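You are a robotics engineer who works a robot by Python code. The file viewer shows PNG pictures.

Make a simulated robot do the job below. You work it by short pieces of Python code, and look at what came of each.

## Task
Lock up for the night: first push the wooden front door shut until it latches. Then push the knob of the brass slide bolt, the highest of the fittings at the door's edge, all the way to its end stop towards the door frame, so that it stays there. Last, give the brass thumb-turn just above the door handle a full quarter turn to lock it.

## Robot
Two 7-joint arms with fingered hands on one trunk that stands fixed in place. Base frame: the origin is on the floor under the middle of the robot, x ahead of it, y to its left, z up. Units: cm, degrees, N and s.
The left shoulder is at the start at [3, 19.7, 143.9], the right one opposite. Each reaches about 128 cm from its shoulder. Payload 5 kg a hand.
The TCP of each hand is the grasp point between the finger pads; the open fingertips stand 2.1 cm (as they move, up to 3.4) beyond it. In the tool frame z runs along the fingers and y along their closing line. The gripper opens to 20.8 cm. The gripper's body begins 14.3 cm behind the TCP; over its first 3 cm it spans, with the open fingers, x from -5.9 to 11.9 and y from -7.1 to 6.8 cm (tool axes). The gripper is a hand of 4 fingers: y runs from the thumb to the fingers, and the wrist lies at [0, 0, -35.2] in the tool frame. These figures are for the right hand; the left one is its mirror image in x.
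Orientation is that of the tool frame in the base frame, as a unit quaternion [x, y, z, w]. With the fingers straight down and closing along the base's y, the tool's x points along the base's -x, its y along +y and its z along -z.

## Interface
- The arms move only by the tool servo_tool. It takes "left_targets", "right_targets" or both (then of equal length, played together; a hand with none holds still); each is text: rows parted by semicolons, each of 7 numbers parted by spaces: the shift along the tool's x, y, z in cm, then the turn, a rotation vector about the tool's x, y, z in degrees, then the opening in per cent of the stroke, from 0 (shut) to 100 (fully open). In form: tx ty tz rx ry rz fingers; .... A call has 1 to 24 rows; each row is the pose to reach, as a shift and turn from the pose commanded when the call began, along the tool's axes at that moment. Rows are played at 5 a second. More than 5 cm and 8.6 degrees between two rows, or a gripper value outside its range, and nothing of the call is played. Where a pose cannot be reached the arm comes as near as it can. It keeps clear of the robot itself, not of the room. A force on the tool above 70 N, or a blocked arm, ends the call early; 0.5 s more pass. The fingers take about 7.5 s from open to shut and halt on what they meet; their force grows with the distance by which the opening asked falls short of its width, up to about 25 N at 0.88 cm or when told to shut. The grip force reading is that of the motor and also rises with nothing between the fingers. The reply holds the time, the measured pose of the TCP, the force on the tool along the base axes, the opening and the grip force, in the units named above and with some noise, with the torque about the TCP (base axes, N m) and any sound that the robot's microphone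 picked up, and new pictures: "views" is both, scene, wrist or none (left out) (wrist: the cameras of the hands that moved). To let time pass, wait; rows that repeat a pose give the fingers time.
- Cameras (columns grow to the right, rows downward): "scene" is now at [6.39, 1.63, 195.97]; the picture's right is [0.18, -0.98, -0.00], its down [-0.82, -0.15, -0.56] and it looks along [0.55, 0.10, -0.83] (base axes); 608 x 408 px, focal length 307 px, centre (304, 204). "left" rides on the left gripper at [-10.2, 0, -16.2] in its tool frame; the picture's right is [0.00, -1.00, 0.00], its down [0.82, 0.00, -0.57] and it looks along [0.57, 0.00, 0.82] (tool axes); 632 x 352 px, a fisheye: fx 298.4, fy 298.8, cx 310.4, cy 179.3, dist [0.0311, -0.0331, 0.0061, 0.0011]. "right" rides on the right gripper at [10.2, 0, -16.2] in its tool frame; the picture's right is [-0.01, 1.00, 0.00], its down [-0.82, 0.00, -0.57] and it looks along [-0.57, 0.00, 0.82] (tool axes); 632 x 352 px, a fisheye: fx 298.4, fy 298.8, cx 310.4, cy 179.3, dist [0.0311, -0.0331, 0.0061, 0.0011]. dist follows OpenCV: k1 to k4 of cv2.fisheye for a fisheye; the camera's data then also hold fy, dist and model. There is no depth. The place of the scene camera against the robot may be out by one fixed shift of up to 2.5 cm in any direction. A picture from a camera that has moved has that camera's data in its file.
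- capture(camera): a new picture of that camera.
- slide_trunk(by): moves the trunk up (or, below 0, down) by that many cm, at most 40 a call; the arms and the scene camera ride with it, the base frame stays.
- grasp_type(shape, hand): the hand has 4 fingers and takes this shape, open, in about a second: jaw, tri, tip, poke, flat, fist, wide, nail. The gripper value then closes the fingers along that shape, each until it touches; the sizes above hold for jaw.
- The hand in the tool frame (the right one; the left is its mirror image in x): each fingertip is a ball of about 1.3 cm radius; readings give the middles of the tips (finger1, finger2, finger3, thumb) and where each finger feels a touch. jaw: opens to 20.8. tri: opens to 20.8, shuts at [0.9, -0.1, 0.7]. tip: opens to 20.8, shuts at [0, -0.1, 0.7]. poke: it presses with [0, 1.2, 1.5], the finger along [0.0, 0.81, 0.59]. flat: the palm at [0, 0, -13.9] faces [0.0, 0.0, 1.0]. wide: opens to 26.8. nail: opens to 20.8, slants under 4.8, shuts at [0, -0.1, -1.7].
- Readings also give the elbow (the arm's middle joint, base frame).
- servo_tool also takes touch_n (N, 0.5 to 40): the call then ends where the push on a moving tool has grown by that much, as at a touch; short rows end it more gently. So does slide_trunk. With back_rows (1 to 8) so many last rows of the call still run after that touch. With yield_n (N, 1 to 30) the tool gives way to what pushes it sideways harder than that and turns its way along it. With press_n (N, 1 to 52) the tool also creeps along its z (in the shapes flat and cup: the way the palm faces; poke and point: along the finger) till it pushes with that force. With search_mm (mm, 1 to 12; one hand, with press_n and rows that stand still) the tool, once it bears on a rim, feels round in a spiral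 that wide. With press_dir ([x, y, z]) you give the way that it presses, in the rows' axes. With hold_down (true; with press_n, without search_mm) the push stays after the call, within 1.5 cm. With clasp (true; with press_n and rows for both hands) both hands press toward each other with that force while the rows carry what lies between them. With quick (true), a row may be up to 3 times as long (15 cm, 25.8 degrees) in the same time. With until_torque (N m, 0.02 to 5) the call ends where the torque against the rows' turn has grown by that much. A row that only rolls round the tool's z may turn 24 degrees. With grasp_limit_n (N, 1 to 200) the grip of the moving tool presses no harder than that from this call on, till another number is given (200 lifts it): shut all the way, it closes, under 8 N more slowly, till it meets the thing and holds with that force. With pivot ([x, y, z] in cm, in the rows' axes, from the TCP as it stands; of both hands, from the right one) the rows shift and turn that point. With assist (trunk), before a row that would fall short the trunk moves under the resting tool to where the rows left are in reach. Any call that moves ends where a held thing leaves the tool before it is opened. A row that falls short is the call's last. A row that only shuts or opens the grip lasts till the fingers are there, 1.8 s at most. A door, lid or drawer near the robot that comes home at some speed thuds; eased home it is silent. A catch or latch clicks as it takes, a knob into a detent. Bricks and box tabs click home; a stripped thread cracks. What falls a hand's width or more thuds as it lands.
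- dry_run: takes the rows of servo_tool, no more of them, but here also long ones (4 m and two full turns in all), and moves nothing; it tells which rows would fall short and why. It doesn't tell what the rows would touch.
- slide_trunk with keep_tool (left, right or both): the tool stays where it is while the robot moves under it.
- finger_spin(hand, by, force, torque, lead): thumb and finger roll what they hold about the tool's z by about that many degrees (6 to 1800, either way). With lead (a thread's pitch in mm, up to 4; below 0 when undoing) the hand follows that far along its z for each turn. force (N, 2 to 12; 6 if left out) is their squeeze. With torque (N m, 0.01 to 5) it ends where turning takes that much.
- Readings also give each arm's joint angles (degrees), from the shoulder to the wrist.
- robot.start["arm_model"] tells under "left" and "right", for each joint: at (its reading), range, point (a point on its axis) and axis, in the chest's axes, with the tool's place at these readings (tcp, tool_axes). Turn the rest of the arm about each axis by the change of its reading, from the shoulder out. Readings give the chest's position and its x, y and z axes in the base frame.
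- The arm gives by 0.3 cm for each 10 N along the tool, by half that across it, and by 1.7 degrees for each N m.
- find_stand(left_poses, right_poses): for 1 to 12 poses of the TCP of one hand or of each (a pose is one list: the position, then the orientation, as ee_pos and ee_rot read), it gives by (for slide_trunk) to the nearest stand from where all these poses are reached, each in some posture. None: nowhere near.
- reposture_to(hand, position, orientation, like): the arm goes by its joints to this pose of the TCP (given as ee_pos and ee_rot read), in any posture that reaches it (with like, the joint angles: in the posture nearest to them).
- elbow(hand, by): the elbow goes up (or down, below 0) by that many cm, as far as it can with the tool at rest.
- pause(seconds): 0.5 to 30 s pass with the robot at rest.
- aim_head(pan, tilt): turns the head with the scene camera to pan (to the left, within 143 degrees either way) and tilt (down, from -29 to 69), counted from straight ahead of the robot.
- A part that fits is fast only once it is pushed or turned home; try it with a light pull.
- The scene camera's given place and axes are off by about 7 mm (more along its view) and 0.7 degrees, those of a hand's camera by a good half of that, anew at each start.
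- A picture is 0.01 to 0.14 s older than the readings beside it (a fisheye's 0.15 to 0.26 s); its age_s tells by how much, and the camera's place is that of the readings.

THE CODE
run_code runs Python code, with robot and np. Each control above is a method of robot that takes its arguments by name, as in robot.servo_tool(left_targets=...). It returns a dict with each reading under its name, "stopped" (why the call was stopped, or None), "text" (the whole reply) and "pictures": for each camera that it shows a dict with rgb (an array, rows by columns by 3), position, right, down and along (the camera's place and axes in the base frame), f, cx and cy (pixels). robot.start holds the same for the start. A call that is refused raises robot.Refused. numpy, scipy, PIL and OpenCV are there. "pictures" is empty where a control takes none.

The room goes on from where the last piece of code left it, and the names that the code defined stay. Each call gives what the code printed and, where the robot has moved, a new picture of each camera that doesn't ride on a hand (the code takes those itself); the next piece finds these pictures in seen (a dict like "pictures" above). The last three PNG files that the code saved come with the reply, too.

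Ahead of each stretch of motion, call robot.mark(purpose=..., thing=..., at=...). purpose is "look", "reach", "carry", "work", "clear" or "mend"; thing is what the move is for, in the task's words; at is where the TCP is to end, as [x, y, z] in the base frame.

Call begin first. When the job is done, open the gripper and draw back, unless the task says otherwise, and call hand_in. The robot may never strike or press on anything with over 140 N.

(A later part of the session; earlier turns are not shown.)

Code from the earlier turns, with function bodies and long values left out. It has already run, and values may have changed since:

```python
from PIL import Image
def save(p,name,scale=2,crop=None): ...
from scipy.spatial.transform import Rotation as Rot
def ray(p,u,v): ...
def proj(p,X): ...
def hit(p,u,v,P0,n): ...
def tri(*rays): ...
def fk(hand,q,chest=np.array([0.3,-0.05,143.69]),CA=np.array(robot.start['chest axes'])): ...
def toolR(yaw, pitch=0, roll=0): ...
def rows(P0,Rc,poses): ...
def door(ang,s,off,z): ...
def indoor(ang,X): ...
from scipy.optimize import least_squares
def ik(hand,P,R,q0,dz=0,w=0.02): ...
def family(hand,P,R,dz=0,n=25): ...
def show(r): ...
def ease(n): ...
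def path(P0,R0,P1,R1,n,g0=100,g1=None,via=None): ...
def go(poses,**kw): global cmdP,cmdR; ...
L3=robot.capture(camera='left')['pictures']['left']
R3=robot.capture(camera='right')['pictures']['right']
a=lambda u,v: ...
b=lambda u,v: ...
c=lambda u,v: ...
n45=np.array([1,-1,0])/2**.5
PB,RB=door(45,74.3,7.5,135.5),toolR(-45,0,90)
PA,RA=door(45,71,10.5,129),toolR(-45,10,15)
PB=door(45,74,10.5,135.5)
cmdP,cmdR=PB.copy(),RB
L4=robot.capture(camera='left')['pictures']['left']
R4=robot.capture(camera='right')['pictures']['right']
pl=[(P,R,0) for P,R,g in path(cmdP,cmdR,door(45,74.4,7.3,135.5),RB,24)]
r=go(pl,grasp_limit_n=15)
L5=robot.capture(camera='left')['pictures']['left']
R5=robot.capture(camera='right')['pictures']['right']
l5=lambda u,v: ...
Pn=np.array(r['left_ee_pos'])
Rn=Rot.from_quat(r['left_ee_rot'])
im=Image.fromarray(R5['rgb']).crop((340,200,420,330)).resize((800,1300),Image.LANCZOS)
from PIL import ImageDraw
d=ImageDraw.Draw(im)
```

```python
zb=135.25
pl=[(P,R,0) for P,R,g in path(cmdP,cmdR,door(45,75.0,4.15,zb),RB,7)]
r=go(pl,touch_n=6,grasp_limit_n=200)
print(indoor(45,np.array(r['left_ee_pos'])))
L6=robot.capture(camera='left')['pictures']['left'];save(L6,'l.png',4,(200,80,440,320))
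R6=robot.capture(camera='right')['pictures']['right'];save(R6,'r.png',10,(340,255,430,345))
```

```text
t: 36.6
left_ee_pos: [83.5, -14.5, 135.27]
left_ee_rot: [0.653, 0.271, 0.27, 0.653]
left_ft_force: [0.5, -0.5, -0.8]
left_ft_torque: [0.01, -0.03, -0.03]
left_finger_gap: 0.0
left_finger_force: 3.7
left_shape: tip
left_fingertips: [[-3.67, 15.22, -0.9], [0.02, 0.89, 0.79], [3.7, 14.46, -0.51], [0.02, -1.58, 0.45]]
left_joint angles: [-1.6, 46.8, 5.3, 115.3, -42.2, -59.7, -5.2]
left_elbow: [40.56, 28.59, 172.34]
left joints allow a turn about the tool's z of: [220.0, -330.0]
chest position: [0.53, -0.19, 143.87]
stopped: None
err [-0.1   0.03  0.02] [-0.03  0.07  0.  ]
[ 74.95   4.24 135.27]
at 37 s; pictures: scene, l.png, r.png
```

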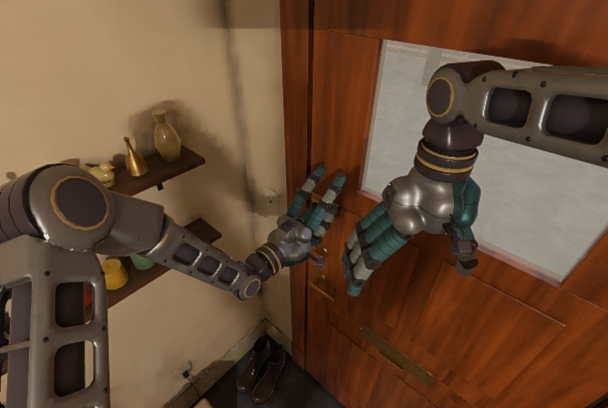

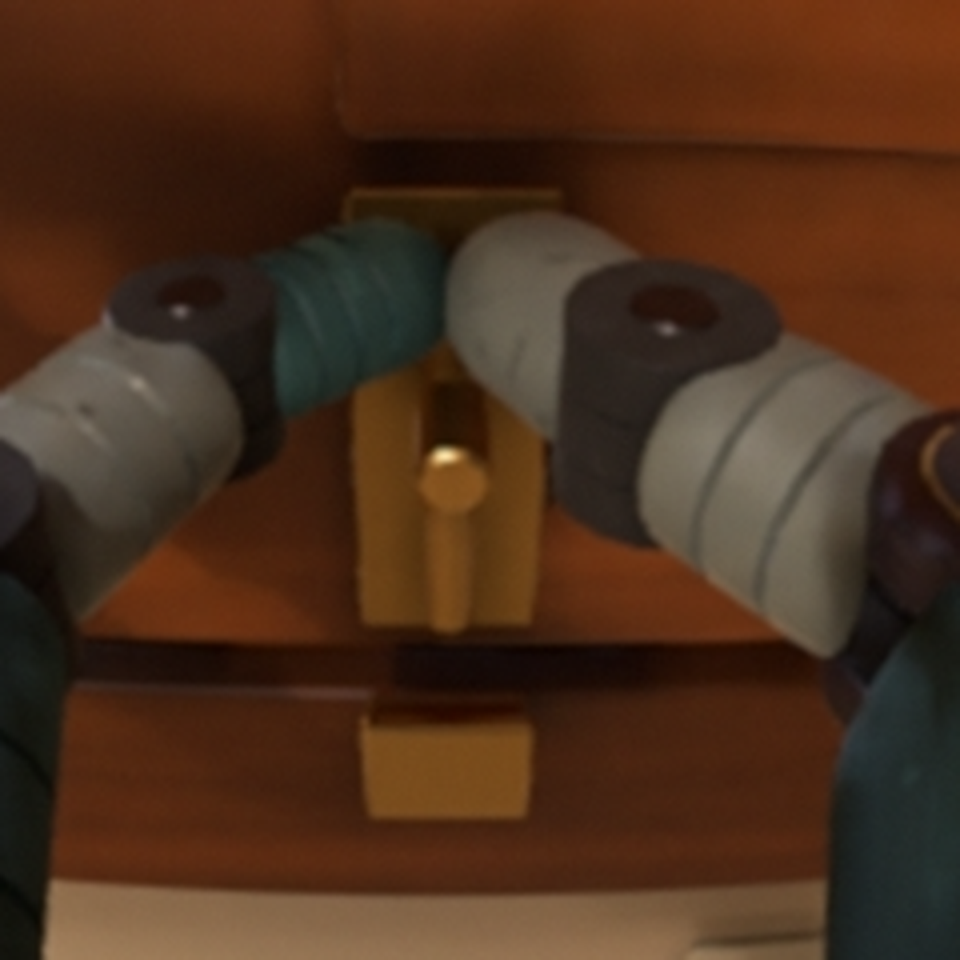

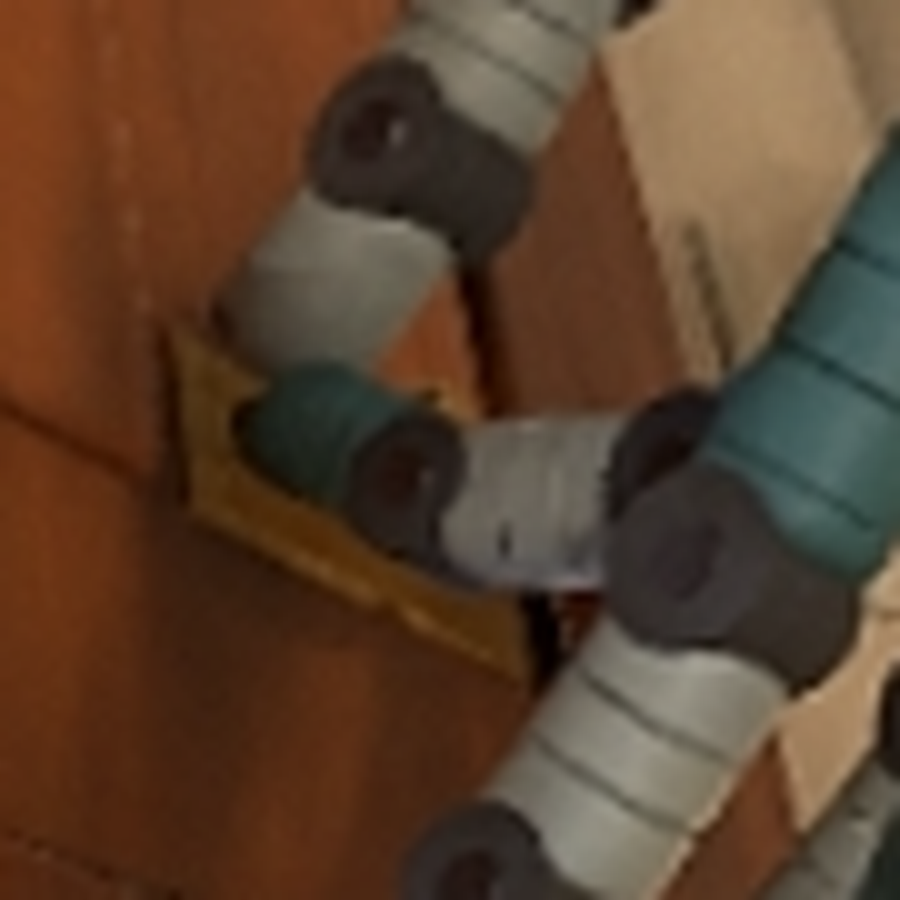

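```python
robot.mark(purpose="work",thing="knob of the brass slide bolt",at=list(map(float,door(45,81,4.15,zb))))
pl=[(door(45,s,4.15,zb-0.05),RB,0) for s in np.linspace(75.35,83,24)]
r=go(pl,touch_n=20)
print(indoor(45,np.array(r['left_ee_pos'])))
L7=robot.capture(camera='left')['pictures']['left'];save(L7,'l.png',4,(200,80,440,320))
R7=robot.capture(camera='right')['pictures']['right'];save(R7,'r.png',10,(340,255,430,345))
```

```text
t: 41.2
left_ee_pos: [87.18, -10.93, 135.1]
left_ee_rot: [0.656, 0.269, 0.266, 0.653]
left_ft_force: [-5.0, -5.1, -0.6]
left_ft_torque: [-0.03, 0.02, -0.08]
left_finger_gap: 0.0
left_finger_force: 25.2
left_shape: tip
left_fingertips: [[-3.69, 13.66, 0.23], [0.02, 0.67, 0.76], [3.72, 12.43, 0.59], [-0.02, -1.39, 0.45]]
left_joint angles: [1.5, 47.3, 4.7, 110.1, -48.8, -57.2, 0.6]
left_elbow: [41.07, 30.46, 171.07]
left joints allow a turn about the tool's z of: [230.0, -350.0]
chest position: [0.54, -0.2, 143.87]
stopped in row 21 (left hand): the force on the tool changed by as much as was asked; the commanded pose now lies on the row's line, as far along as the tool got
stopped: stopped in row 21 (left hand): the force on the tool changed by as much as was asked; the commanded pose now lies on the row's line, as far along as the tool got
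err [-2.08 -2.05 -0.1 ] [ 0.13  0.32 -0.54]
[ 80.08   4.16 135.1 ]
at 41 s; pictures: scene, l.png, r.png
```

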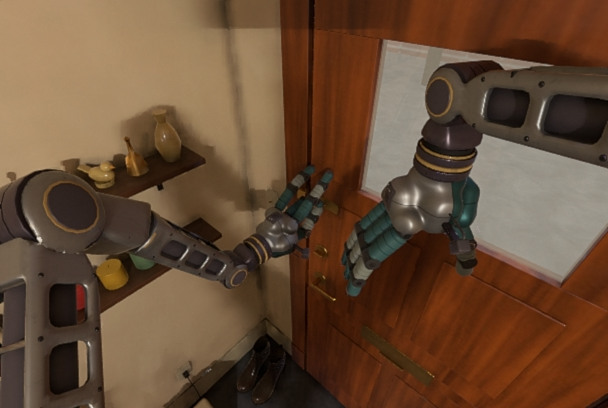

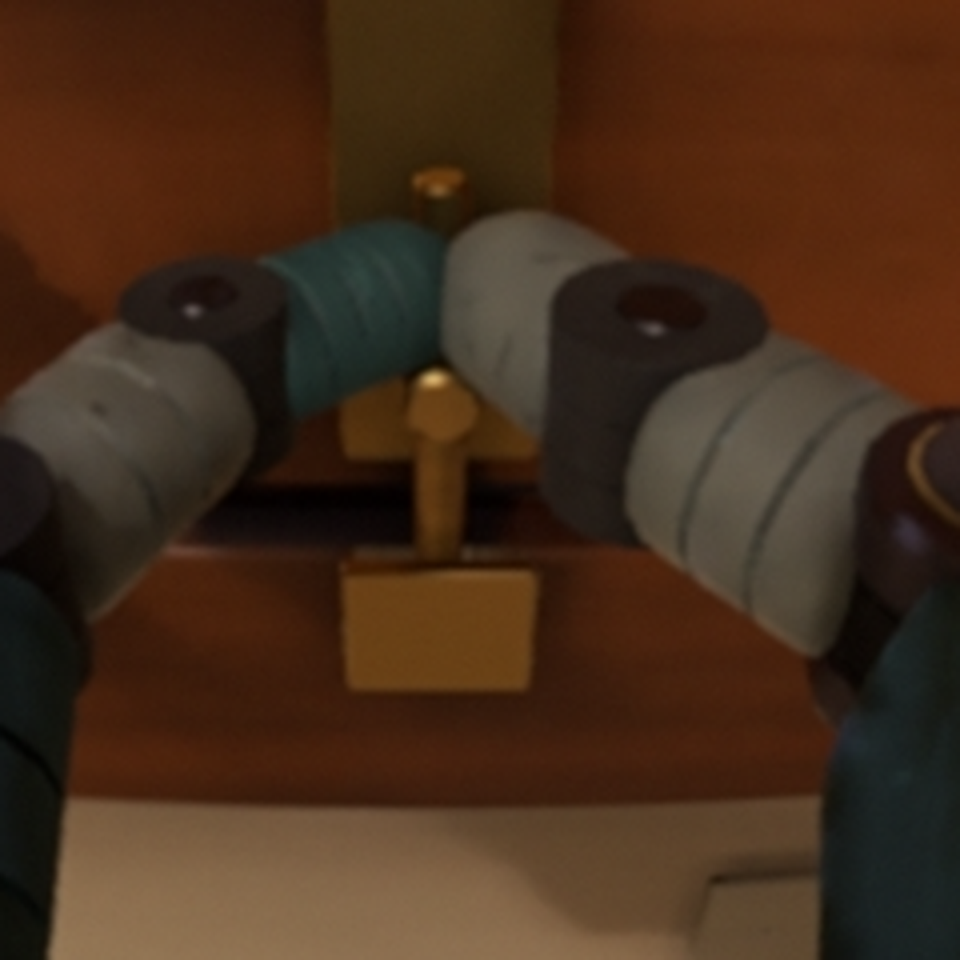

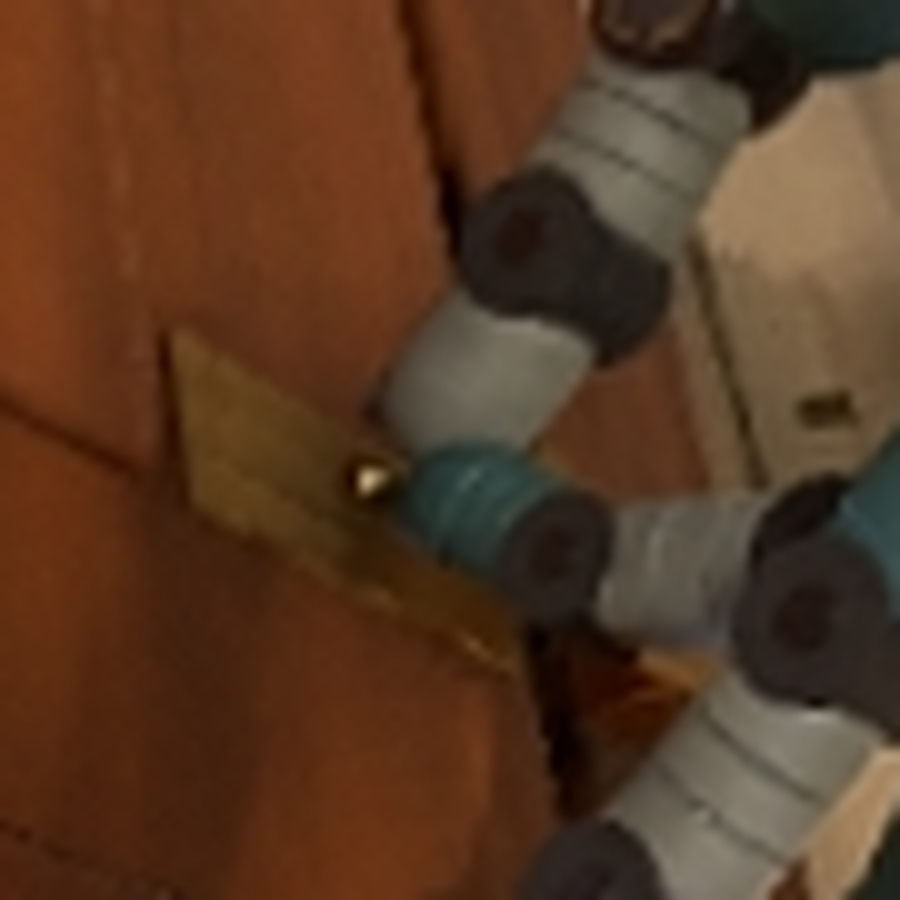

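```python
for k,(u,v,off) in dict(knob=(442,406,4.3),rodend=(439,180,1.9),plateend=(370,458,1),keep=(440,573,2.8)).items():
    print(k,indoor(45,hit(L7,200+u/4-.5,80+v/4-.5,door(45,0,off,0),n45)))
for k,(u,v,off) in dict(knob=(453,481,4.3),plateend=(390,626,1),keep=(445,722,2.8)).items():
    print('before',k,indoor(45,hit(L6,200+u/4-.5,80+v/4-.5,door(45,0,off,0),n45)))
cmdR=RB;cmdP=door(45,80.15,4.15,zb-0.05)
pl=[(door(45,s,4.15,zb-0.05),RB,0) for s in np.arange(80.35,82.2,0.2)]
r=go(pl,touch_n=26)
print(indoor(45,np.array(r['left_ee_pos'])))
L8=robot.capture(camera='left')['pictures']['left'];save(L8,'l.png',4,(200,80,440,320))
R8=robot.capture(camera='right')['pictures']['right'];save(R8,'r.png',10,(340,255,430,345))
```

```text
knob [ 81.12   4.3  135.3 ]
rodend [ 78.15   1.9  135.36]
plateend [ 84.7    1.   136.74]
keep [ 86.22   2.8  135.3 ]
before knob [ 77.57   4.3  135.15]
before plateend [ 84.51   1.   136.51]
before keep [ 85.79   2.8  135.24]
t: 43.7
left_ee_pos: [87.22, -10.93, 135.09]
left_ee_rot: [0.657, 0.265, 0.264, 0.655]
left_ft_force: [-8.0, -6.5, 0.8]
left_ft_torque: [0.02, -0.01, -0.08]
left_finger_gap: 0.0
left_finger_force: 25.0
left_shape: tip
left_fingertips: [[-3.69, 13.66, 0.23], [0.02, 0.67, 0.76], [3.72, 12.43, 0.59], [-0.02, -1.39, 0.45]]
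left_joint angles: [1.8, 47.5, 4.8, 109.7, -49.8, -57.1, 1.1]
left_elbow: [41.54, 30.5, 171.23]
left joints allow a turn about the tool's z of: [230.0, -350.0]
chest position: [0.53, -0.17, 143.88]
stopped in row 10 (left hand): the force on the tool changed by as much as was asked; the commanded pose now lies on the row's line, as far along as the tool got
stopped: stopped in row 10 (left hand): the force on the tool changed by as much as was asked; the commanded pose now lies on the row's line, as far along as the tool got
err [-1.43 -1.45 -0.11] [ 0.12  0.14 -1.08]
[ 80.11   4.14 135.09]
at 44 s; pictures: scene, l.png, r.png
```

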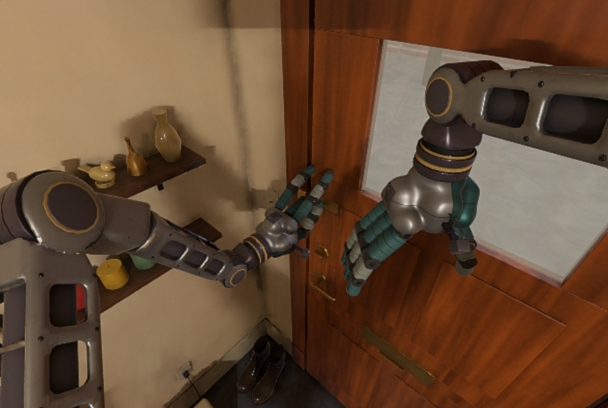

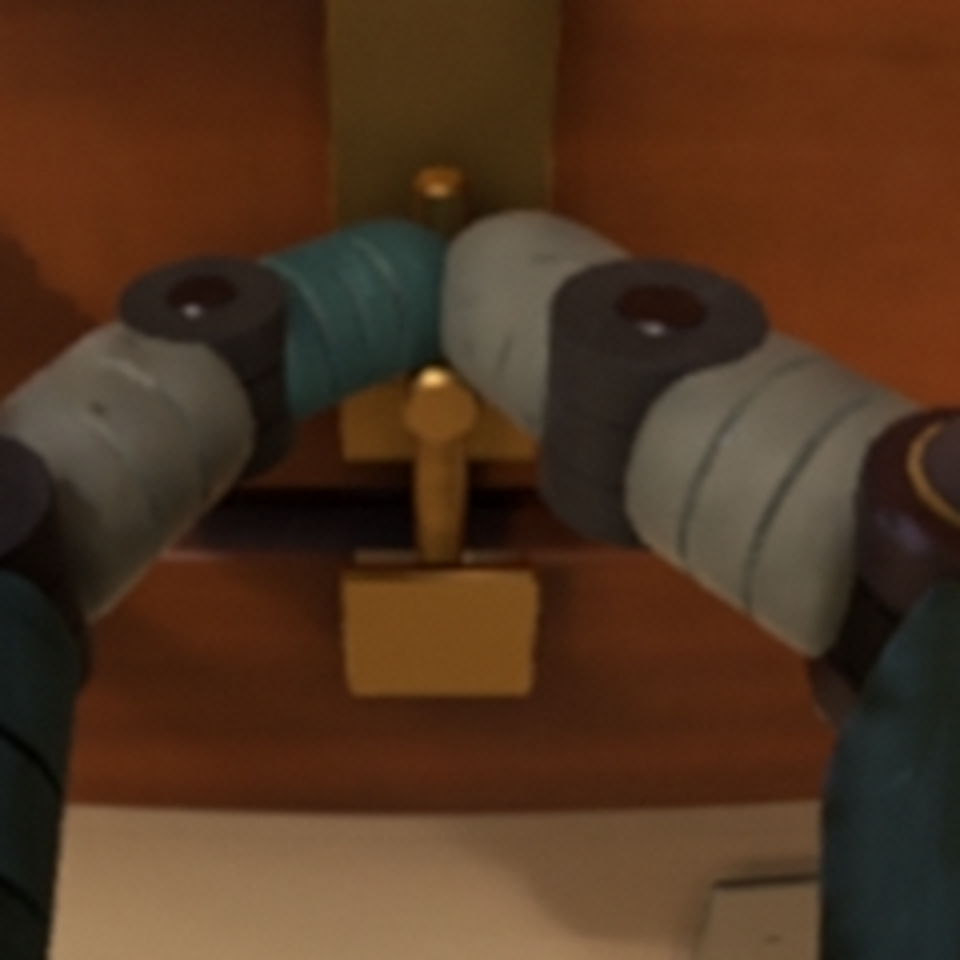

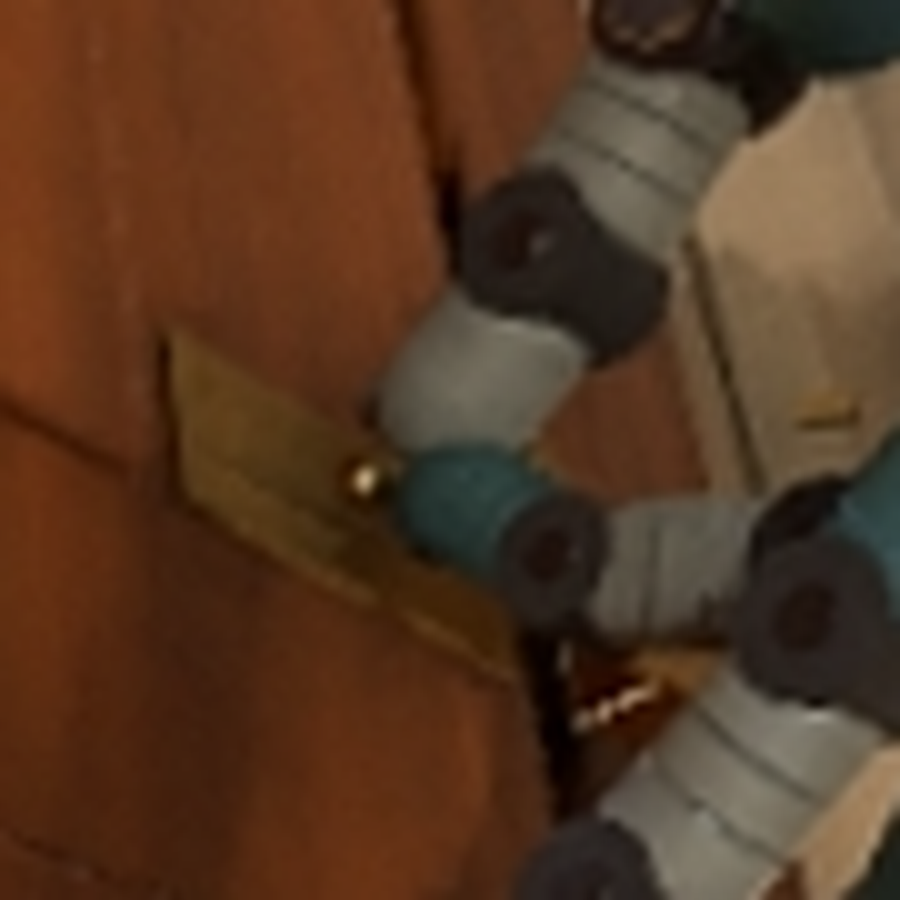

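```python
l5z=lambda u,v:ray(L5,485+u/10-.5,135+v/10-.5)
r5z=lambda u,v:ray(R5,340+u/10-.5,200+v/10-.5)
for k,v in dict(c1=[l5z(540,378),r5z(235,160)],c2=[l5z(408,662),r5z(338,252)],base1=[l5z(440,285),r5z(180,212)],rose=[l5z(375,395),r5z(222,255)],keepbase=[c(248,192),b(625,598)]).items():
    X,e=tri(*v);print(k,indoor(45,X),e)
def tri2(*rs):
    A=[];B=[]
    for o,d in rs:
        n=np.array([-d[1],d[0]]);n/=np.linalg.norm(n);A.append(n);B.append(n@o[:2])
    x=np.linalg.lstsq(np.array(A),np.array(B),rcond=None)[0];return indoor(45,np.r_[x,0]),np.array(A)@x-B
l8=lambda u,v:ray(L8,200+u/4-.5,80+v/4-.5)
print('frame outer',tri2(l8(440,810),l5(630,569),b(640,10),b(820,740),c(50,560)))
print('frame inner',tri2(l8(300,557),l5(540,468),b(500,150),c(215,90)))
print('door edge',tri2(l8(300,488),l5(540,447),b(470,150),c(320,90)))
```

```text
c1 [ 77.04   3.73 113.17] [0.03, 0.03]
c2 [ 80.48   3.98 113.73] [0.25, 0.25]
base1 [ 77.18   1.87 113.28] [0.12, 0.12]
rose [ 78.52   1.97 113.75] [0.2, 0.2]
keepbase [ 88.1    0.95 137.66] [0.57, 0.57]
frame outer (array([94.7,  2.1,  0. ]), array([ 0.02,  0.05, -0.01,  0.06, -0.11]))
frame inner (array([86.7 ,  1.44,  0.  ]), array([-0.02,  0.14,  0.01, -0.14]))
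door edge (array([84.62,  1.8 ,  0.  ]), array([ 0.02, -0.02,  0.01, -0.01]))
at 44 s; pictures: none, as the robot has not moved
```

```python
cmdR=RB;cmdP=door(45,80.25,4.15,zb-0.05)
robot.mark(purpose="reach",thing="brass thumb-turn",at=list(map(float,door(45,79.2,3.6,112.3))))
from scipy.interpolate import CubicSpline
kn=np.array([[80.25,4.15,135.2],[79.3,4.8,135.2],[78.8,8,134.8],[78.9,9.5,130],[79.1,9.2,119],[79.2,7.5,112.3]])
from scipy.interpolate import PchipInterpolator
sp=PchipInterpolator([0,2,5,7,11,16],kn)
pl=[(door(45,*sp(i)),RB,0 if i<5 else 18) for i in range(1,17)]
print(robot.dry_run(left_targets=rows(cmdP,cmdR,pl))['text'])
r=go(pl)
print(indoor(45,np.array(r['left_ee_pos'])))
L9=robot.capture(camera='left')['pictures']['left'];save(L9,'l.png',2);save(L9,'l2.png',6,(240,90,400,250))
R9=robot.capture(camera='right')['pictures']['right'];save(R9,'r.png',5,(320,140,480,345))
```

```text
every row is in reach
left fingertips at the last pose, as now bent (base frame): [[81.9, -11.8, 125.9], [84.9, -9.6, 113.0], [87.4, -6.9, 124.7], [84.7, -9.4, 110.9]]
t: 48.2
left_ee_pos: [84.27, -9.02, 112.25]
left_ee_rot: [0.655, 0.271, 0.27, 0.651]
left_ft_force: [-0.1, -0.4, -0.3]
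left_ft_torque: [0.02, 0.02, 0.01]
left_finger_gap: 3.63
left_finger_force: 0.0
left_shape: tip
left_fingertips: [[-3.73, 15.97, -1.6], [-0.01, 3.16, 0.99], [3.69, 16.38, -1.84], [-0.01, -3.37, 0.56]]
left_joint angles: [8.2, 69.7, 1.1, 102.7, -52.7, -70.3, -9.1]
left_elbow: [49.2, 29.9, 153.93]
left joints allow a turn about the tool's z of: [200.0, -360.0]
chest position: [0.56, -0.17, 143.86]
stopped: None
err [ 0.07  0.17 -0.05] [0.27 0.2  0.  ]
[ 79.37   7.57 112.25]
at 48 s; pictures: scene, l.png, l2.png, r.png
```

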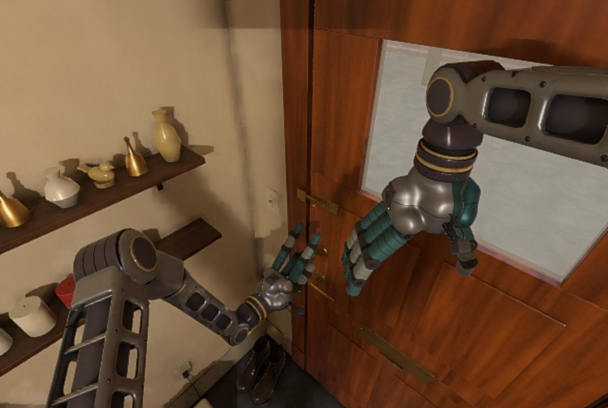

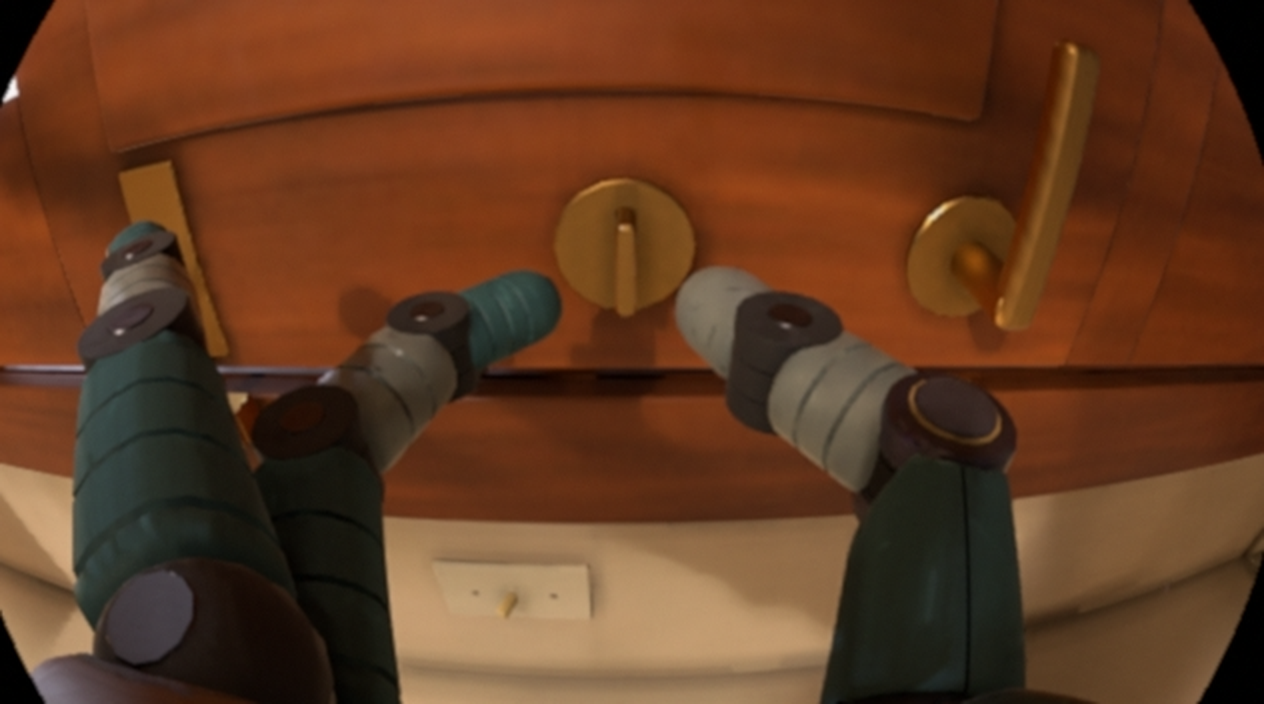

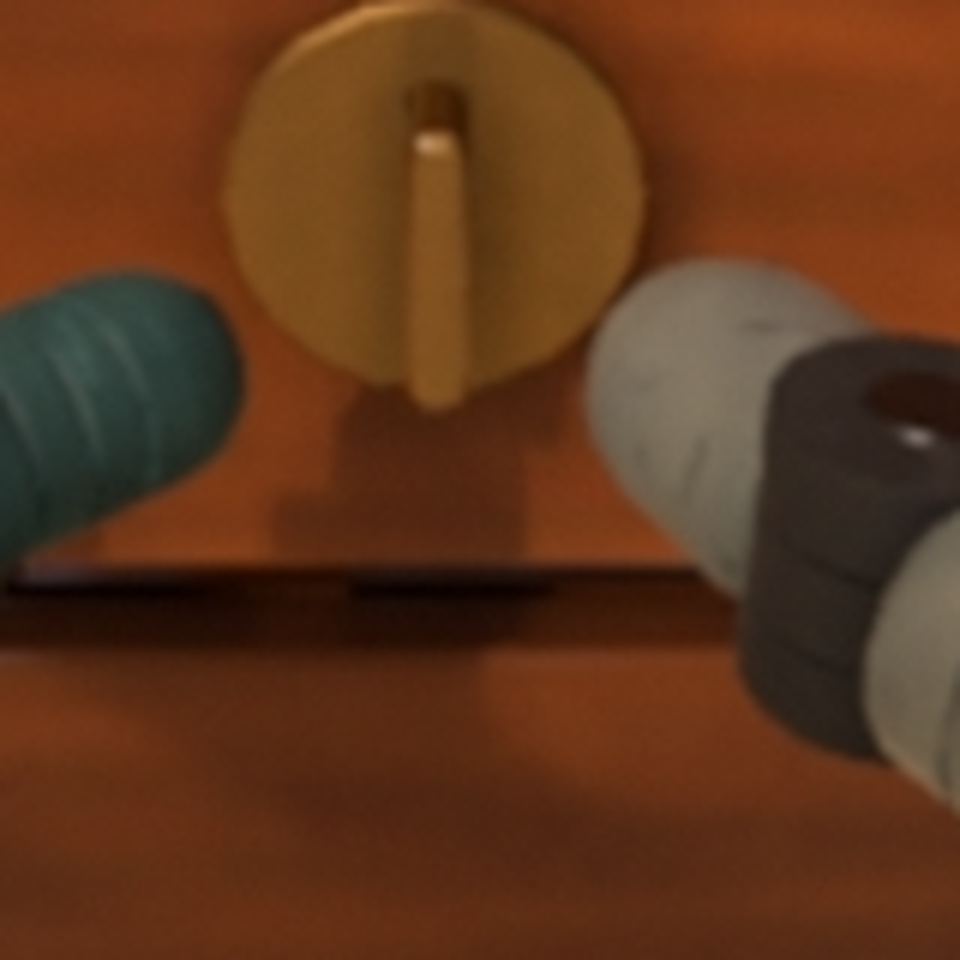

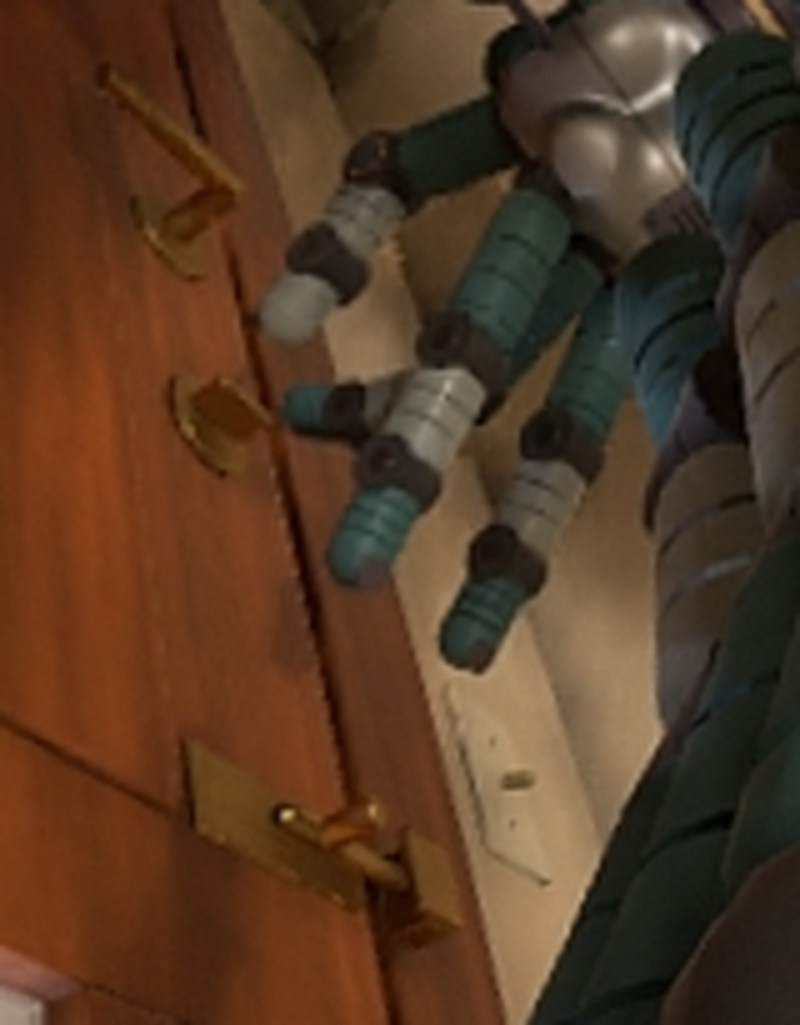

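```python
Pn=np.array(r['left_ee_pos']);Rn=Rot.from_quat(r['left_ee_rot'])
for t in (1,3):
    X=Pn+Rn.apply(r['left_fingertips'][t]);print((proj(L9,X)+.5-[240,90])*6,(proj(R9,X)+.5-[320,140])*5)
print(Rn.inv().apply(L9['position']-Pn),Rn.inv().apply(L9['along']))
l9=lambda u,v:ray(L9,240+u/6-.5,90+v/6-.5)
r9=lambda u,v:ray(R9,320+u/5-.5,140+v/5-.5)
for k,v in dict(c1=[l9(425,140),l5z(540,378),r5z(235,160)],c2=[l9(420,405),l5z(408,662),r5z(338,252)],base1=[l9(420,92),l5z(440,285),r5z(180,212)],rose=[l9(436,203),l5z(378,398),r5z(225,252)],
   plateBR=[ray(L9,172/2-.5,161/2-.5),l5(678,236),b(186,185)],plateTR=[ray(L9,119/2-.5,174/2-.5),l5(583,235),b(205,350)]).items():
    X,e=tri(*v);X2,e2=tri(*v[:2]);print(k,indoor(45,X),e,indoor(45,X2),e2)
print('frame outer',tri2(l8(440,810),l5(630,569),ray(L9,310,521/2-.5)),tri2(l8(440,810),l5(630,569),ray(L9,310,521/2-.5),b(640,10),b(820,740)))
print('frame inner',tri2(l8(300,557),l5(540,468),l9(400,652)),tri2(l8(300,557),l5(540,468),l9(400,652),b(500,150)))
print('door edge',tri2(l8(300,488),l5(540,447),l9(400,570)),tri2(l8(300,488),l5(540,447),l9(400,570),b(470,150)))
```

```text
[142.33 427.29] [302.86 404.46]
[729.82 450.13] [286.51 309.55]
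[-10.37   0.06 -16.05] [ 0.57 -0.    0.82]
c1 [ 77.47   3.21 112.36] [0.21, 0.13, 0.26] [ 77.48   2.93 112.23] [0.06, 0.06]
c2 [ 81.34   3.14 112.45] [0.27, 0.23, 0.48] [ 81.25   2.91 112.27] [0.0, 0.0]
base1 [ 77.61   1.3  112.45] [0.26, 0.12, 0.34] [ 77.56   1.03 112.29] [0.06, 0.06]
rose [ 79.38   1.05 112.31] [0.35, 0.27, 0.53] [ 79.37   0.55 112.05] [0.03, 0.03]
plateBR [ 74.01   0.93 133.29] [0.4, 0.23, 0.62] [ 73.85   0.57 133.2 ] [0.06, 0.06]
plateTR [ 73.94   1.02 137.11] [0.32, 0.21, 0.49] [ 73.85   0.62 137.13] [0.02, 0.02]
frame outer (array([96.76,  0.57,  0.  ]), array([ 0.02, -0.01, -0.01])) (array([94.98,  1.93,  0.  ]), array([ 0.05,  0.08, -0.1 , -0.05,  0.02]))
frame inner (array([87.19,  0.8 ,  0.  ]), array([-0.07,  0.03,  0.04])) (array([86.63,  1.45,  0.  ]), array([-0.07,  0.09, -0.  , -0.02]))
door edge (array([85.02,  1.38,  0.  ]), array([ 0.07, -0.02, -0.05])) (array([84.75,  1.71,  0.  ]), array([ 0.07,  0.01, -0.07, -0.01]))
at 48 s; pictures: none, as the robot has not moved
```

```python
def px(p,u,v,sc,o=(0,0)): return (p,np.array([o[0]+u/sc-.5,o[1]+v/sc-.5]))
C=lambda u,v:px(L3,u,v,5);B_=lambda u,v:px(R3,u,v,10,(340,270));A5=lambda u,v:px(L5,u,v,2)
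A6=lambda u,v:px(L6,u,v,4,(200,80));A8=lambda u,v:px(L8,u,v,4,(200,80));A9=lambda u,v:px(L9,u,v,6,(240,90));F9=lambda u,v:px(L9,u,v,2)
Z5=lambda u,v:px(L5,u,v,10,(485,135));Q5=lambda u,v:px(R5,u,v,10,(340,200));Q9=lambda u,v:px(R9,u,v,5,(320,140))
obs=dict(knob=[A5(630,363),C(722,305),B_(455,268),A6(453,481)],
 BR=[A5(678,236),C(1185,298),B_(186,185),A6(562,189),F9(172,161)],
 TR=[A5(583,235),B_(205,350),A6(347,189),F9(119,174)],
 TL=[A5(589,435),C(370,152),B_(530,535),A6(362,626),F9(209,357)],
 BL=[A5(667,436),C(453,402),A6(534,627),F9(229,355)],
 kBR=[A5(667,481),C(305,492),B_(618,362),A6(533,723),A8(539,573)],
 kTL=[A5(591,527),C(70,300),B_(738,560),A6(366,818),A8(349,696)],
 kTR=[A5(589,481),C(208,240),B_(648,520),A6(361,721),A8(341,574)],
 kBL=[A5(665,527),C(165,527),A6(528,819),A8(533,695)],
 c1=[A9(425,140),Z5(540,378),Q5(235,160)],c2=[A9(420,405),Z5(408,662),Q5(338,252)],
 base1=[A9(420,92),Z5(440,285),Q5(180,212)],rose=[A9(436,203),Z5(378,398),Q5(225,252)],
 switch=[px(L3,25,385,2),B_(875,255),F9(504,613)],
 panelTR=[px(L3,1224,120,2),px(R3,455,450,2)],
 panelTL=[A5(581,209),A6(345,135),F9(110,153),B_(150,325)])
tips=[Pn+Rn.apply(r['left_fingertips'][t]) for t in(1,3)]
fixed=[(tips[0],A9(135,378)),(tips[1],A9(712,385)),(tips[0],Q9(303,410)),(tips[1],Q9(288,312))]
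rights=[id(R3),id(R5),id(R9)]
def corr(p,x):
    M=np.array([p['right'],p['down'],p['along']]).T;q=dict(p);q['position']=p['position']+M@x[:3]
    M2=M@Rot.from_rotvec(x[3:6],degrees=True).as_matrix();q['right'],q['down'],q['along']=M2.T;return q
names=list(obs);X0=np.concatenate([tri(*[ray(p,*uv) for p,uv in obs[k]])[0] for k in names])
def res(x):
    cache={}
    def cam(p):
        if id(p) not in cache: cache[id(p)]=corr(p,x[6:12] if id(p) in rights else x[:6])
        return cache[id(p)]
    out=[x[:12]/0.3]
    for i,k in enumerate(names):
        for p,uv in obs[k]: out.append((proj(cam(p),x[12+3*i:15+3*i])-uv)/1.5)
    for X,(p,uv) in fixed: out.append((proj(cam(p),X)-uv)/1.0)
    return np.concatenate(out)
sol=least_squares(res,np.r_[np.zeros(12),X0],loss='soft_l1')
xL,xR=sol.x[:6],sol.x[6:12];print(xL,xR,np.sqrt(np.mean(sol.fun**2)),sol.fun[-8:])
for i,k in enumerate(names): print(k,indoor(45,sol.x[12+3*i:15+3*i]))
L9c=corr(L9,xL)
for off in(0.6,1.0,1.4): print(off,indoor(45,hit(L9c,*A9(400,652)[1],door(45,0,off,0),n45)),indoor(45,hit(L9c,310,260,door(45,0,off,0),n45)),indoor(45,hit(corr(R3,xR),*B_(730,370)[1],door(45,0,off,0),n45)))
```

```text
[ 0.12  0.57 -0.25 -0.12  0.04 -0.07] [-0.   -0.14  0.13  0.13 -0.02  0.03] 0.6493850735045767 [-0.09 -0.61  0.33  1.93  0.27  0.21 -0.02  0.76]
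knob [ 78.27   4.4  135.03]
BR [ 74.25   1.06 133.08]
TR [ 74.2    1.23 136.95]
TL [ 85.94   0.4  136.87]
BL [ 85.08   1.36 133.06]
kBR [ 86.66   3.1  133.07]
kTL [ 90.14   3.22 137.03]
kTR [ 86.62   3.1  137.03]
kBL [ 90.27   3.16 133.  ]
c1 [ 77.81   3.48 112.09]
c2 [ 81.63   3.44 112.13]
base1 [ 77.91   1.56 112.14]
rose [ 79.71   1.16 111.92]
switch [108.4    1.26 120.64]
panelTR [ 46.43   1.39 136.91]
panelTL [ 73.02   1.38 136.98]
0.6 [ 88.13   0.6  112.44] [ 97.82   0.6  112.  ] [ 97.89   0.6  128.17]
1.0 [ 87.81   1.   112.43] [ 97.34   1.   112.01] [ 96.97   1.   128.7 ]
1.4 [ 87.49   1.4  112.43] [ 96.85   1.4  112.01] [ 96.06   1.4  129.24]
at 48 s; pictures: none, as the robot has not moved
```

```python
RT=toolR(-45,-3,90)
PT=door(45,79.6,3.3,112.0)
pl=[(P,R,10) for P,R,g in path(cmdP,cmdR,PT,RT,12)]
r=go(pl,touch_n=4)
print(indoor(45,np.array(r['left_ee_pos'])))
L10=robot.capture(camera='left')['pictures']['left'];save(L10,'l2.png',6,(240,80,400,240))
R10=robot.capture(camera='right')['pictures']['right'];save(R10,'r.png',10,(330,175,420,265))
```

```text
t: 51.0
left_ee_pos: [87.32, -11.25, 111.99]
left_ee_rot: [0.638, 0.266, 0.278, 0.667]
left_ft_force: [-0.2, 1.8, -0.2]
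left_ft_torque: [0.08, 0.04, -0.03]
left_finger_gap: 2.04
left_finger_force: 0.1
left_shape: tip
left_fingertips: [[-3.73, 16.33, -2.0], [-0.03, 2.36, 0.76], [3.71, 16.38, -1.99], [-0.05, -2.59, 0.59]]
left_touch: [-, -, -, [-0.5, -2.82, 2.4]]
left_joint angles: [7.6, 73.7, 2.6, 96.3, -52.5, -70.5, -7.9]
left_elbow: [49.88, 28.46, 150.58]
left joints allow a turn about the tool's z of: [200.0, -360.0]
chest position: [0.56, -0.17, 143.86]
stopped in row 12 (left hand): the force on the tool changed by as much as was asked; the commanded pose now lies on the row's line, as far along as the tool got
stopped: stopped in row 12 (left hand): the force on the tool changed by as much as was asked; the commanded pose now lies on the row's line, as far along as the tool got
err [-0.13  0.63 -0.01] [0.32 0.33 0.26]
[ 79.95   3.84 111.99]
at 51 s; pictures: scene, l2.png, r.png
```

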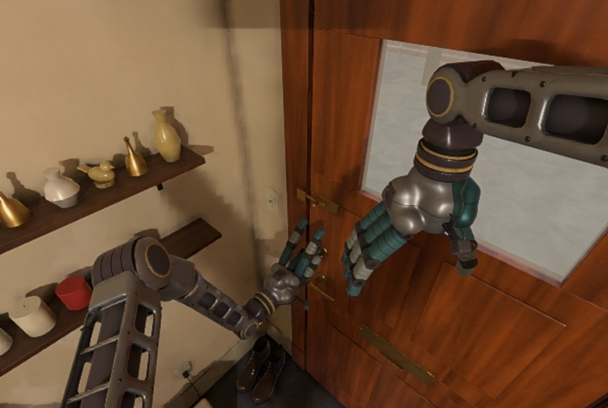

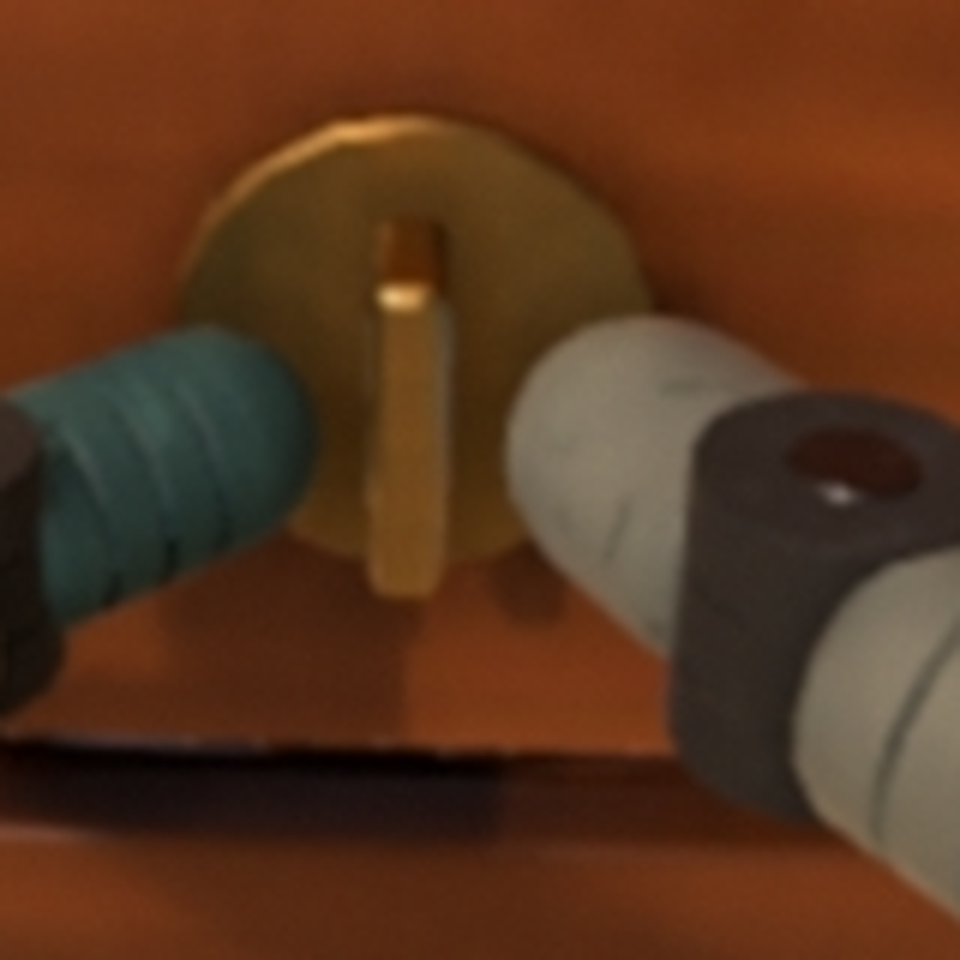

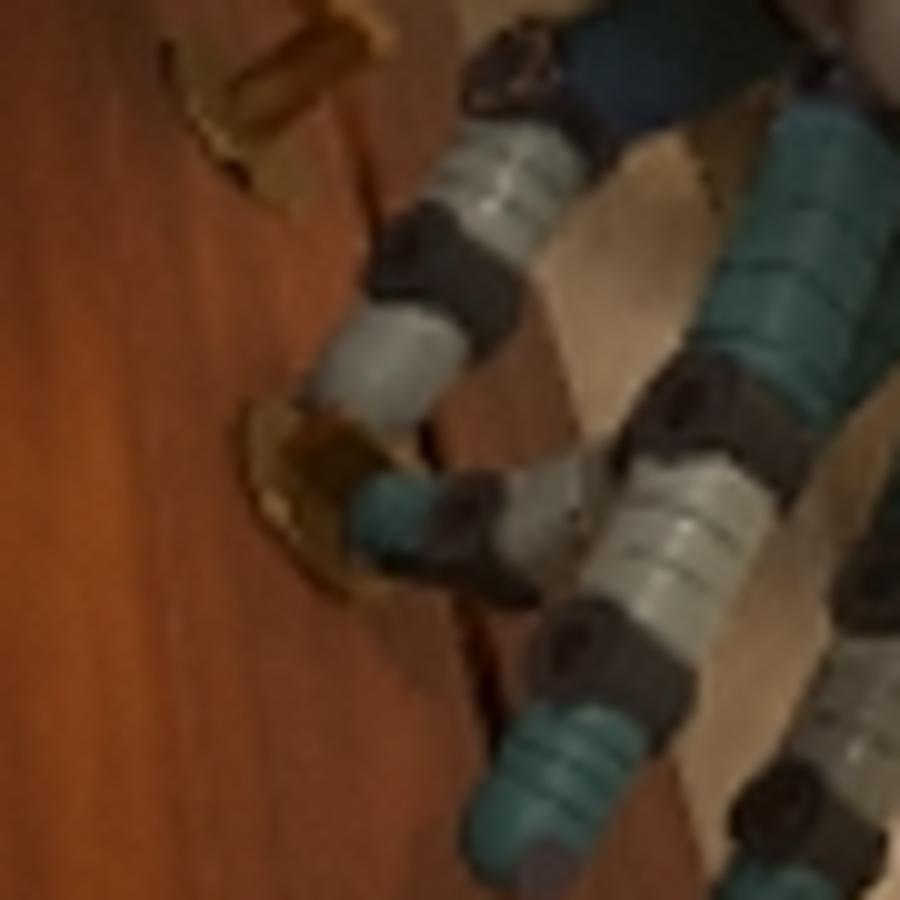

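```python
cmdR=RT;cmdP=door(45,79.6,3.8,112.0)
r=go([(cmdP,RT,0)]*3,press_n=3)
print(indoor(45,np.array(r['left_ee_pos'])))
L11=robot.capture(camera='left')['pictures']['left'];save(L11,'l2.png',6,(240,80,400,240))
```

```text
t: 53.4
left_ee_pos: [87.22, -11.34, 112.03]
left_ee_rot: [0.638, 0.266, 0.278, 0.667]
left_ft_force: [-2.7, 1.2, -0.7]
left_mean force: [-3.15, 1.43, -0.23]
left_ft_torque: [0.06, 0.07, -0.04]
left_finger_gap: 0.4
left_finger_force: 24.7
left_shape: tip
left_fingertips: [[-3.76, 12.42, 0.55], [0.0, 1.28, 0.8], [3.71, 12.44, 0.63], [0.02, -1.67, 0.53]]
left_touch: [-, [0.01, 0.32, 0.66], -, [-0.1, -0.69, 0.93]]
left_joint angles: [7.5, 73.7, 2.7, 96.1, -52.5, -70.3, -7.8]
left_elbow: [49.88, 28.46, 150.58]
left joints allow a turn about the tool's z of: [200.0, -360.0]
chest position: [0.53, -0.17, 143.86]
stopped: None
err [0.12 0.19 0.03] [0.32 0.33 0.26]
[ 79.82   3.85 112.03]
at 53 s; pictures: scene, l2.png
```

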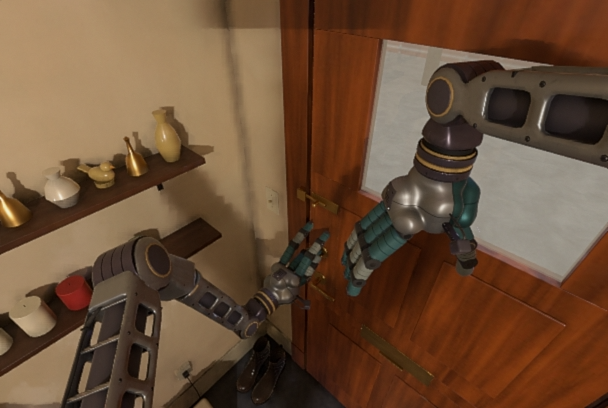

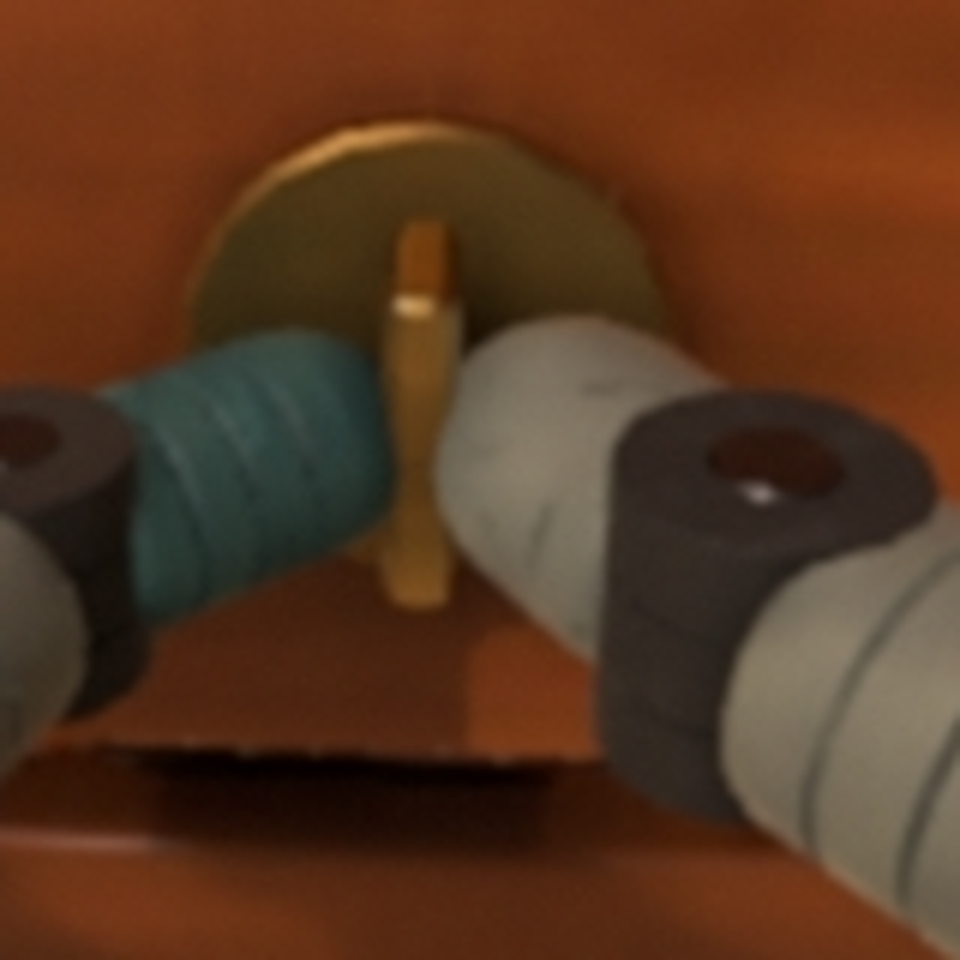

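```python
cmdR=RT;cmdP=door(45,79.6,3.8,112.0)
Cc=cmdP+RT.apply([0,-0.18,0.7])
def turn(a,P=cmdP.copy()):
    Q=Rot.from_rotvec(n45*a,degrees=True);return Cc+Q.apply(P-Cc),Q*RT
def rollnow(r): return (Rot.from_quat(r['left_ee_rot'])*RT.inv()).as_rotvec(degrees=True)@n45
pl=[(*turn(-a),0) for a in np.r_[2,5,8,11,14,17,np.linspace(21,104,18)]]
print(robot.dry_run(left_targets=rows(cmdP,cmdR,pl))['text'])
robot.mark(purpose="work",thing="brass thumb-turn",at=list(map(float,turn(-95)[0])))
r=go(pl,until_torque=0.4,press_n=3)
print(indoor(45,np.array(r['left_ee_pos'])),rollnow(r),np.array(r['left_ft_torque'])@n45)
L12=robot.capture(camera='left')['pictures']['left'];save(L12,'l.png',2);save(L12,'l2.png',6,(240,80,400,240))
R12=robot.capture(camera='right')['pictures']['right'];save(R12,'r.png',5,(320,140,480,345))
```

```text
every row is in reach
left fingertips at the last pose, as now bent (base frame): [[96.6, -2.2, 112.5], [88.9, -11.0, 111.6], [95.4, -3.4, 105.3], [86.7, -13.0, 112.3]]
t: 56.1
left_ee_pos: [87.29, -11.47, 112.01]
left_ee_rot: [0.586, 0.368, 0.173, 0.701]
left_ft_force: [-0.5, 2.4, 0.3]
left_ft_torque: [0.2, -0.21, -0.02]
left_finger_gap: 0.47
left_finger_force: 24.9
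left_shape: tip
left_fingertips: [[-3.75, 12.52, 0.57], [-0.03, 1.35, 0.82], [3.71, 12.44, 0.63], [0.02, -1.67, 0.53]]
left_touch: [-, [0.37, 0.52, 0.91], -, [-0.4, -0.66, 0.67]]
left_joint angles: [10.6, 74.0, 6.8, 96.6, -53.3, -67.9, 7.4]
left_elbow: [49.48, 30.56, 150.03]
left joints allow a turn about the tool's z of: [220.0, -280.0]
chest position: [0.56, -0.17, 143.86]
stopped in row 8 (left hand): the torque grew by the amount asked; the commanded pose is now the measured one
stopped: stopped in row 8 (left hand): the torque grew by the amount asked; the commanded pose is now the measured one
err [ 0.09 -0.04  0.19] [ 60.9  -60.37  -0.27]
[ 79.78   3.71 112.01] -18.24873888099988 0.28991378028648446
at 56 s; pictures: scene, l.png, l2.png, r.png
```

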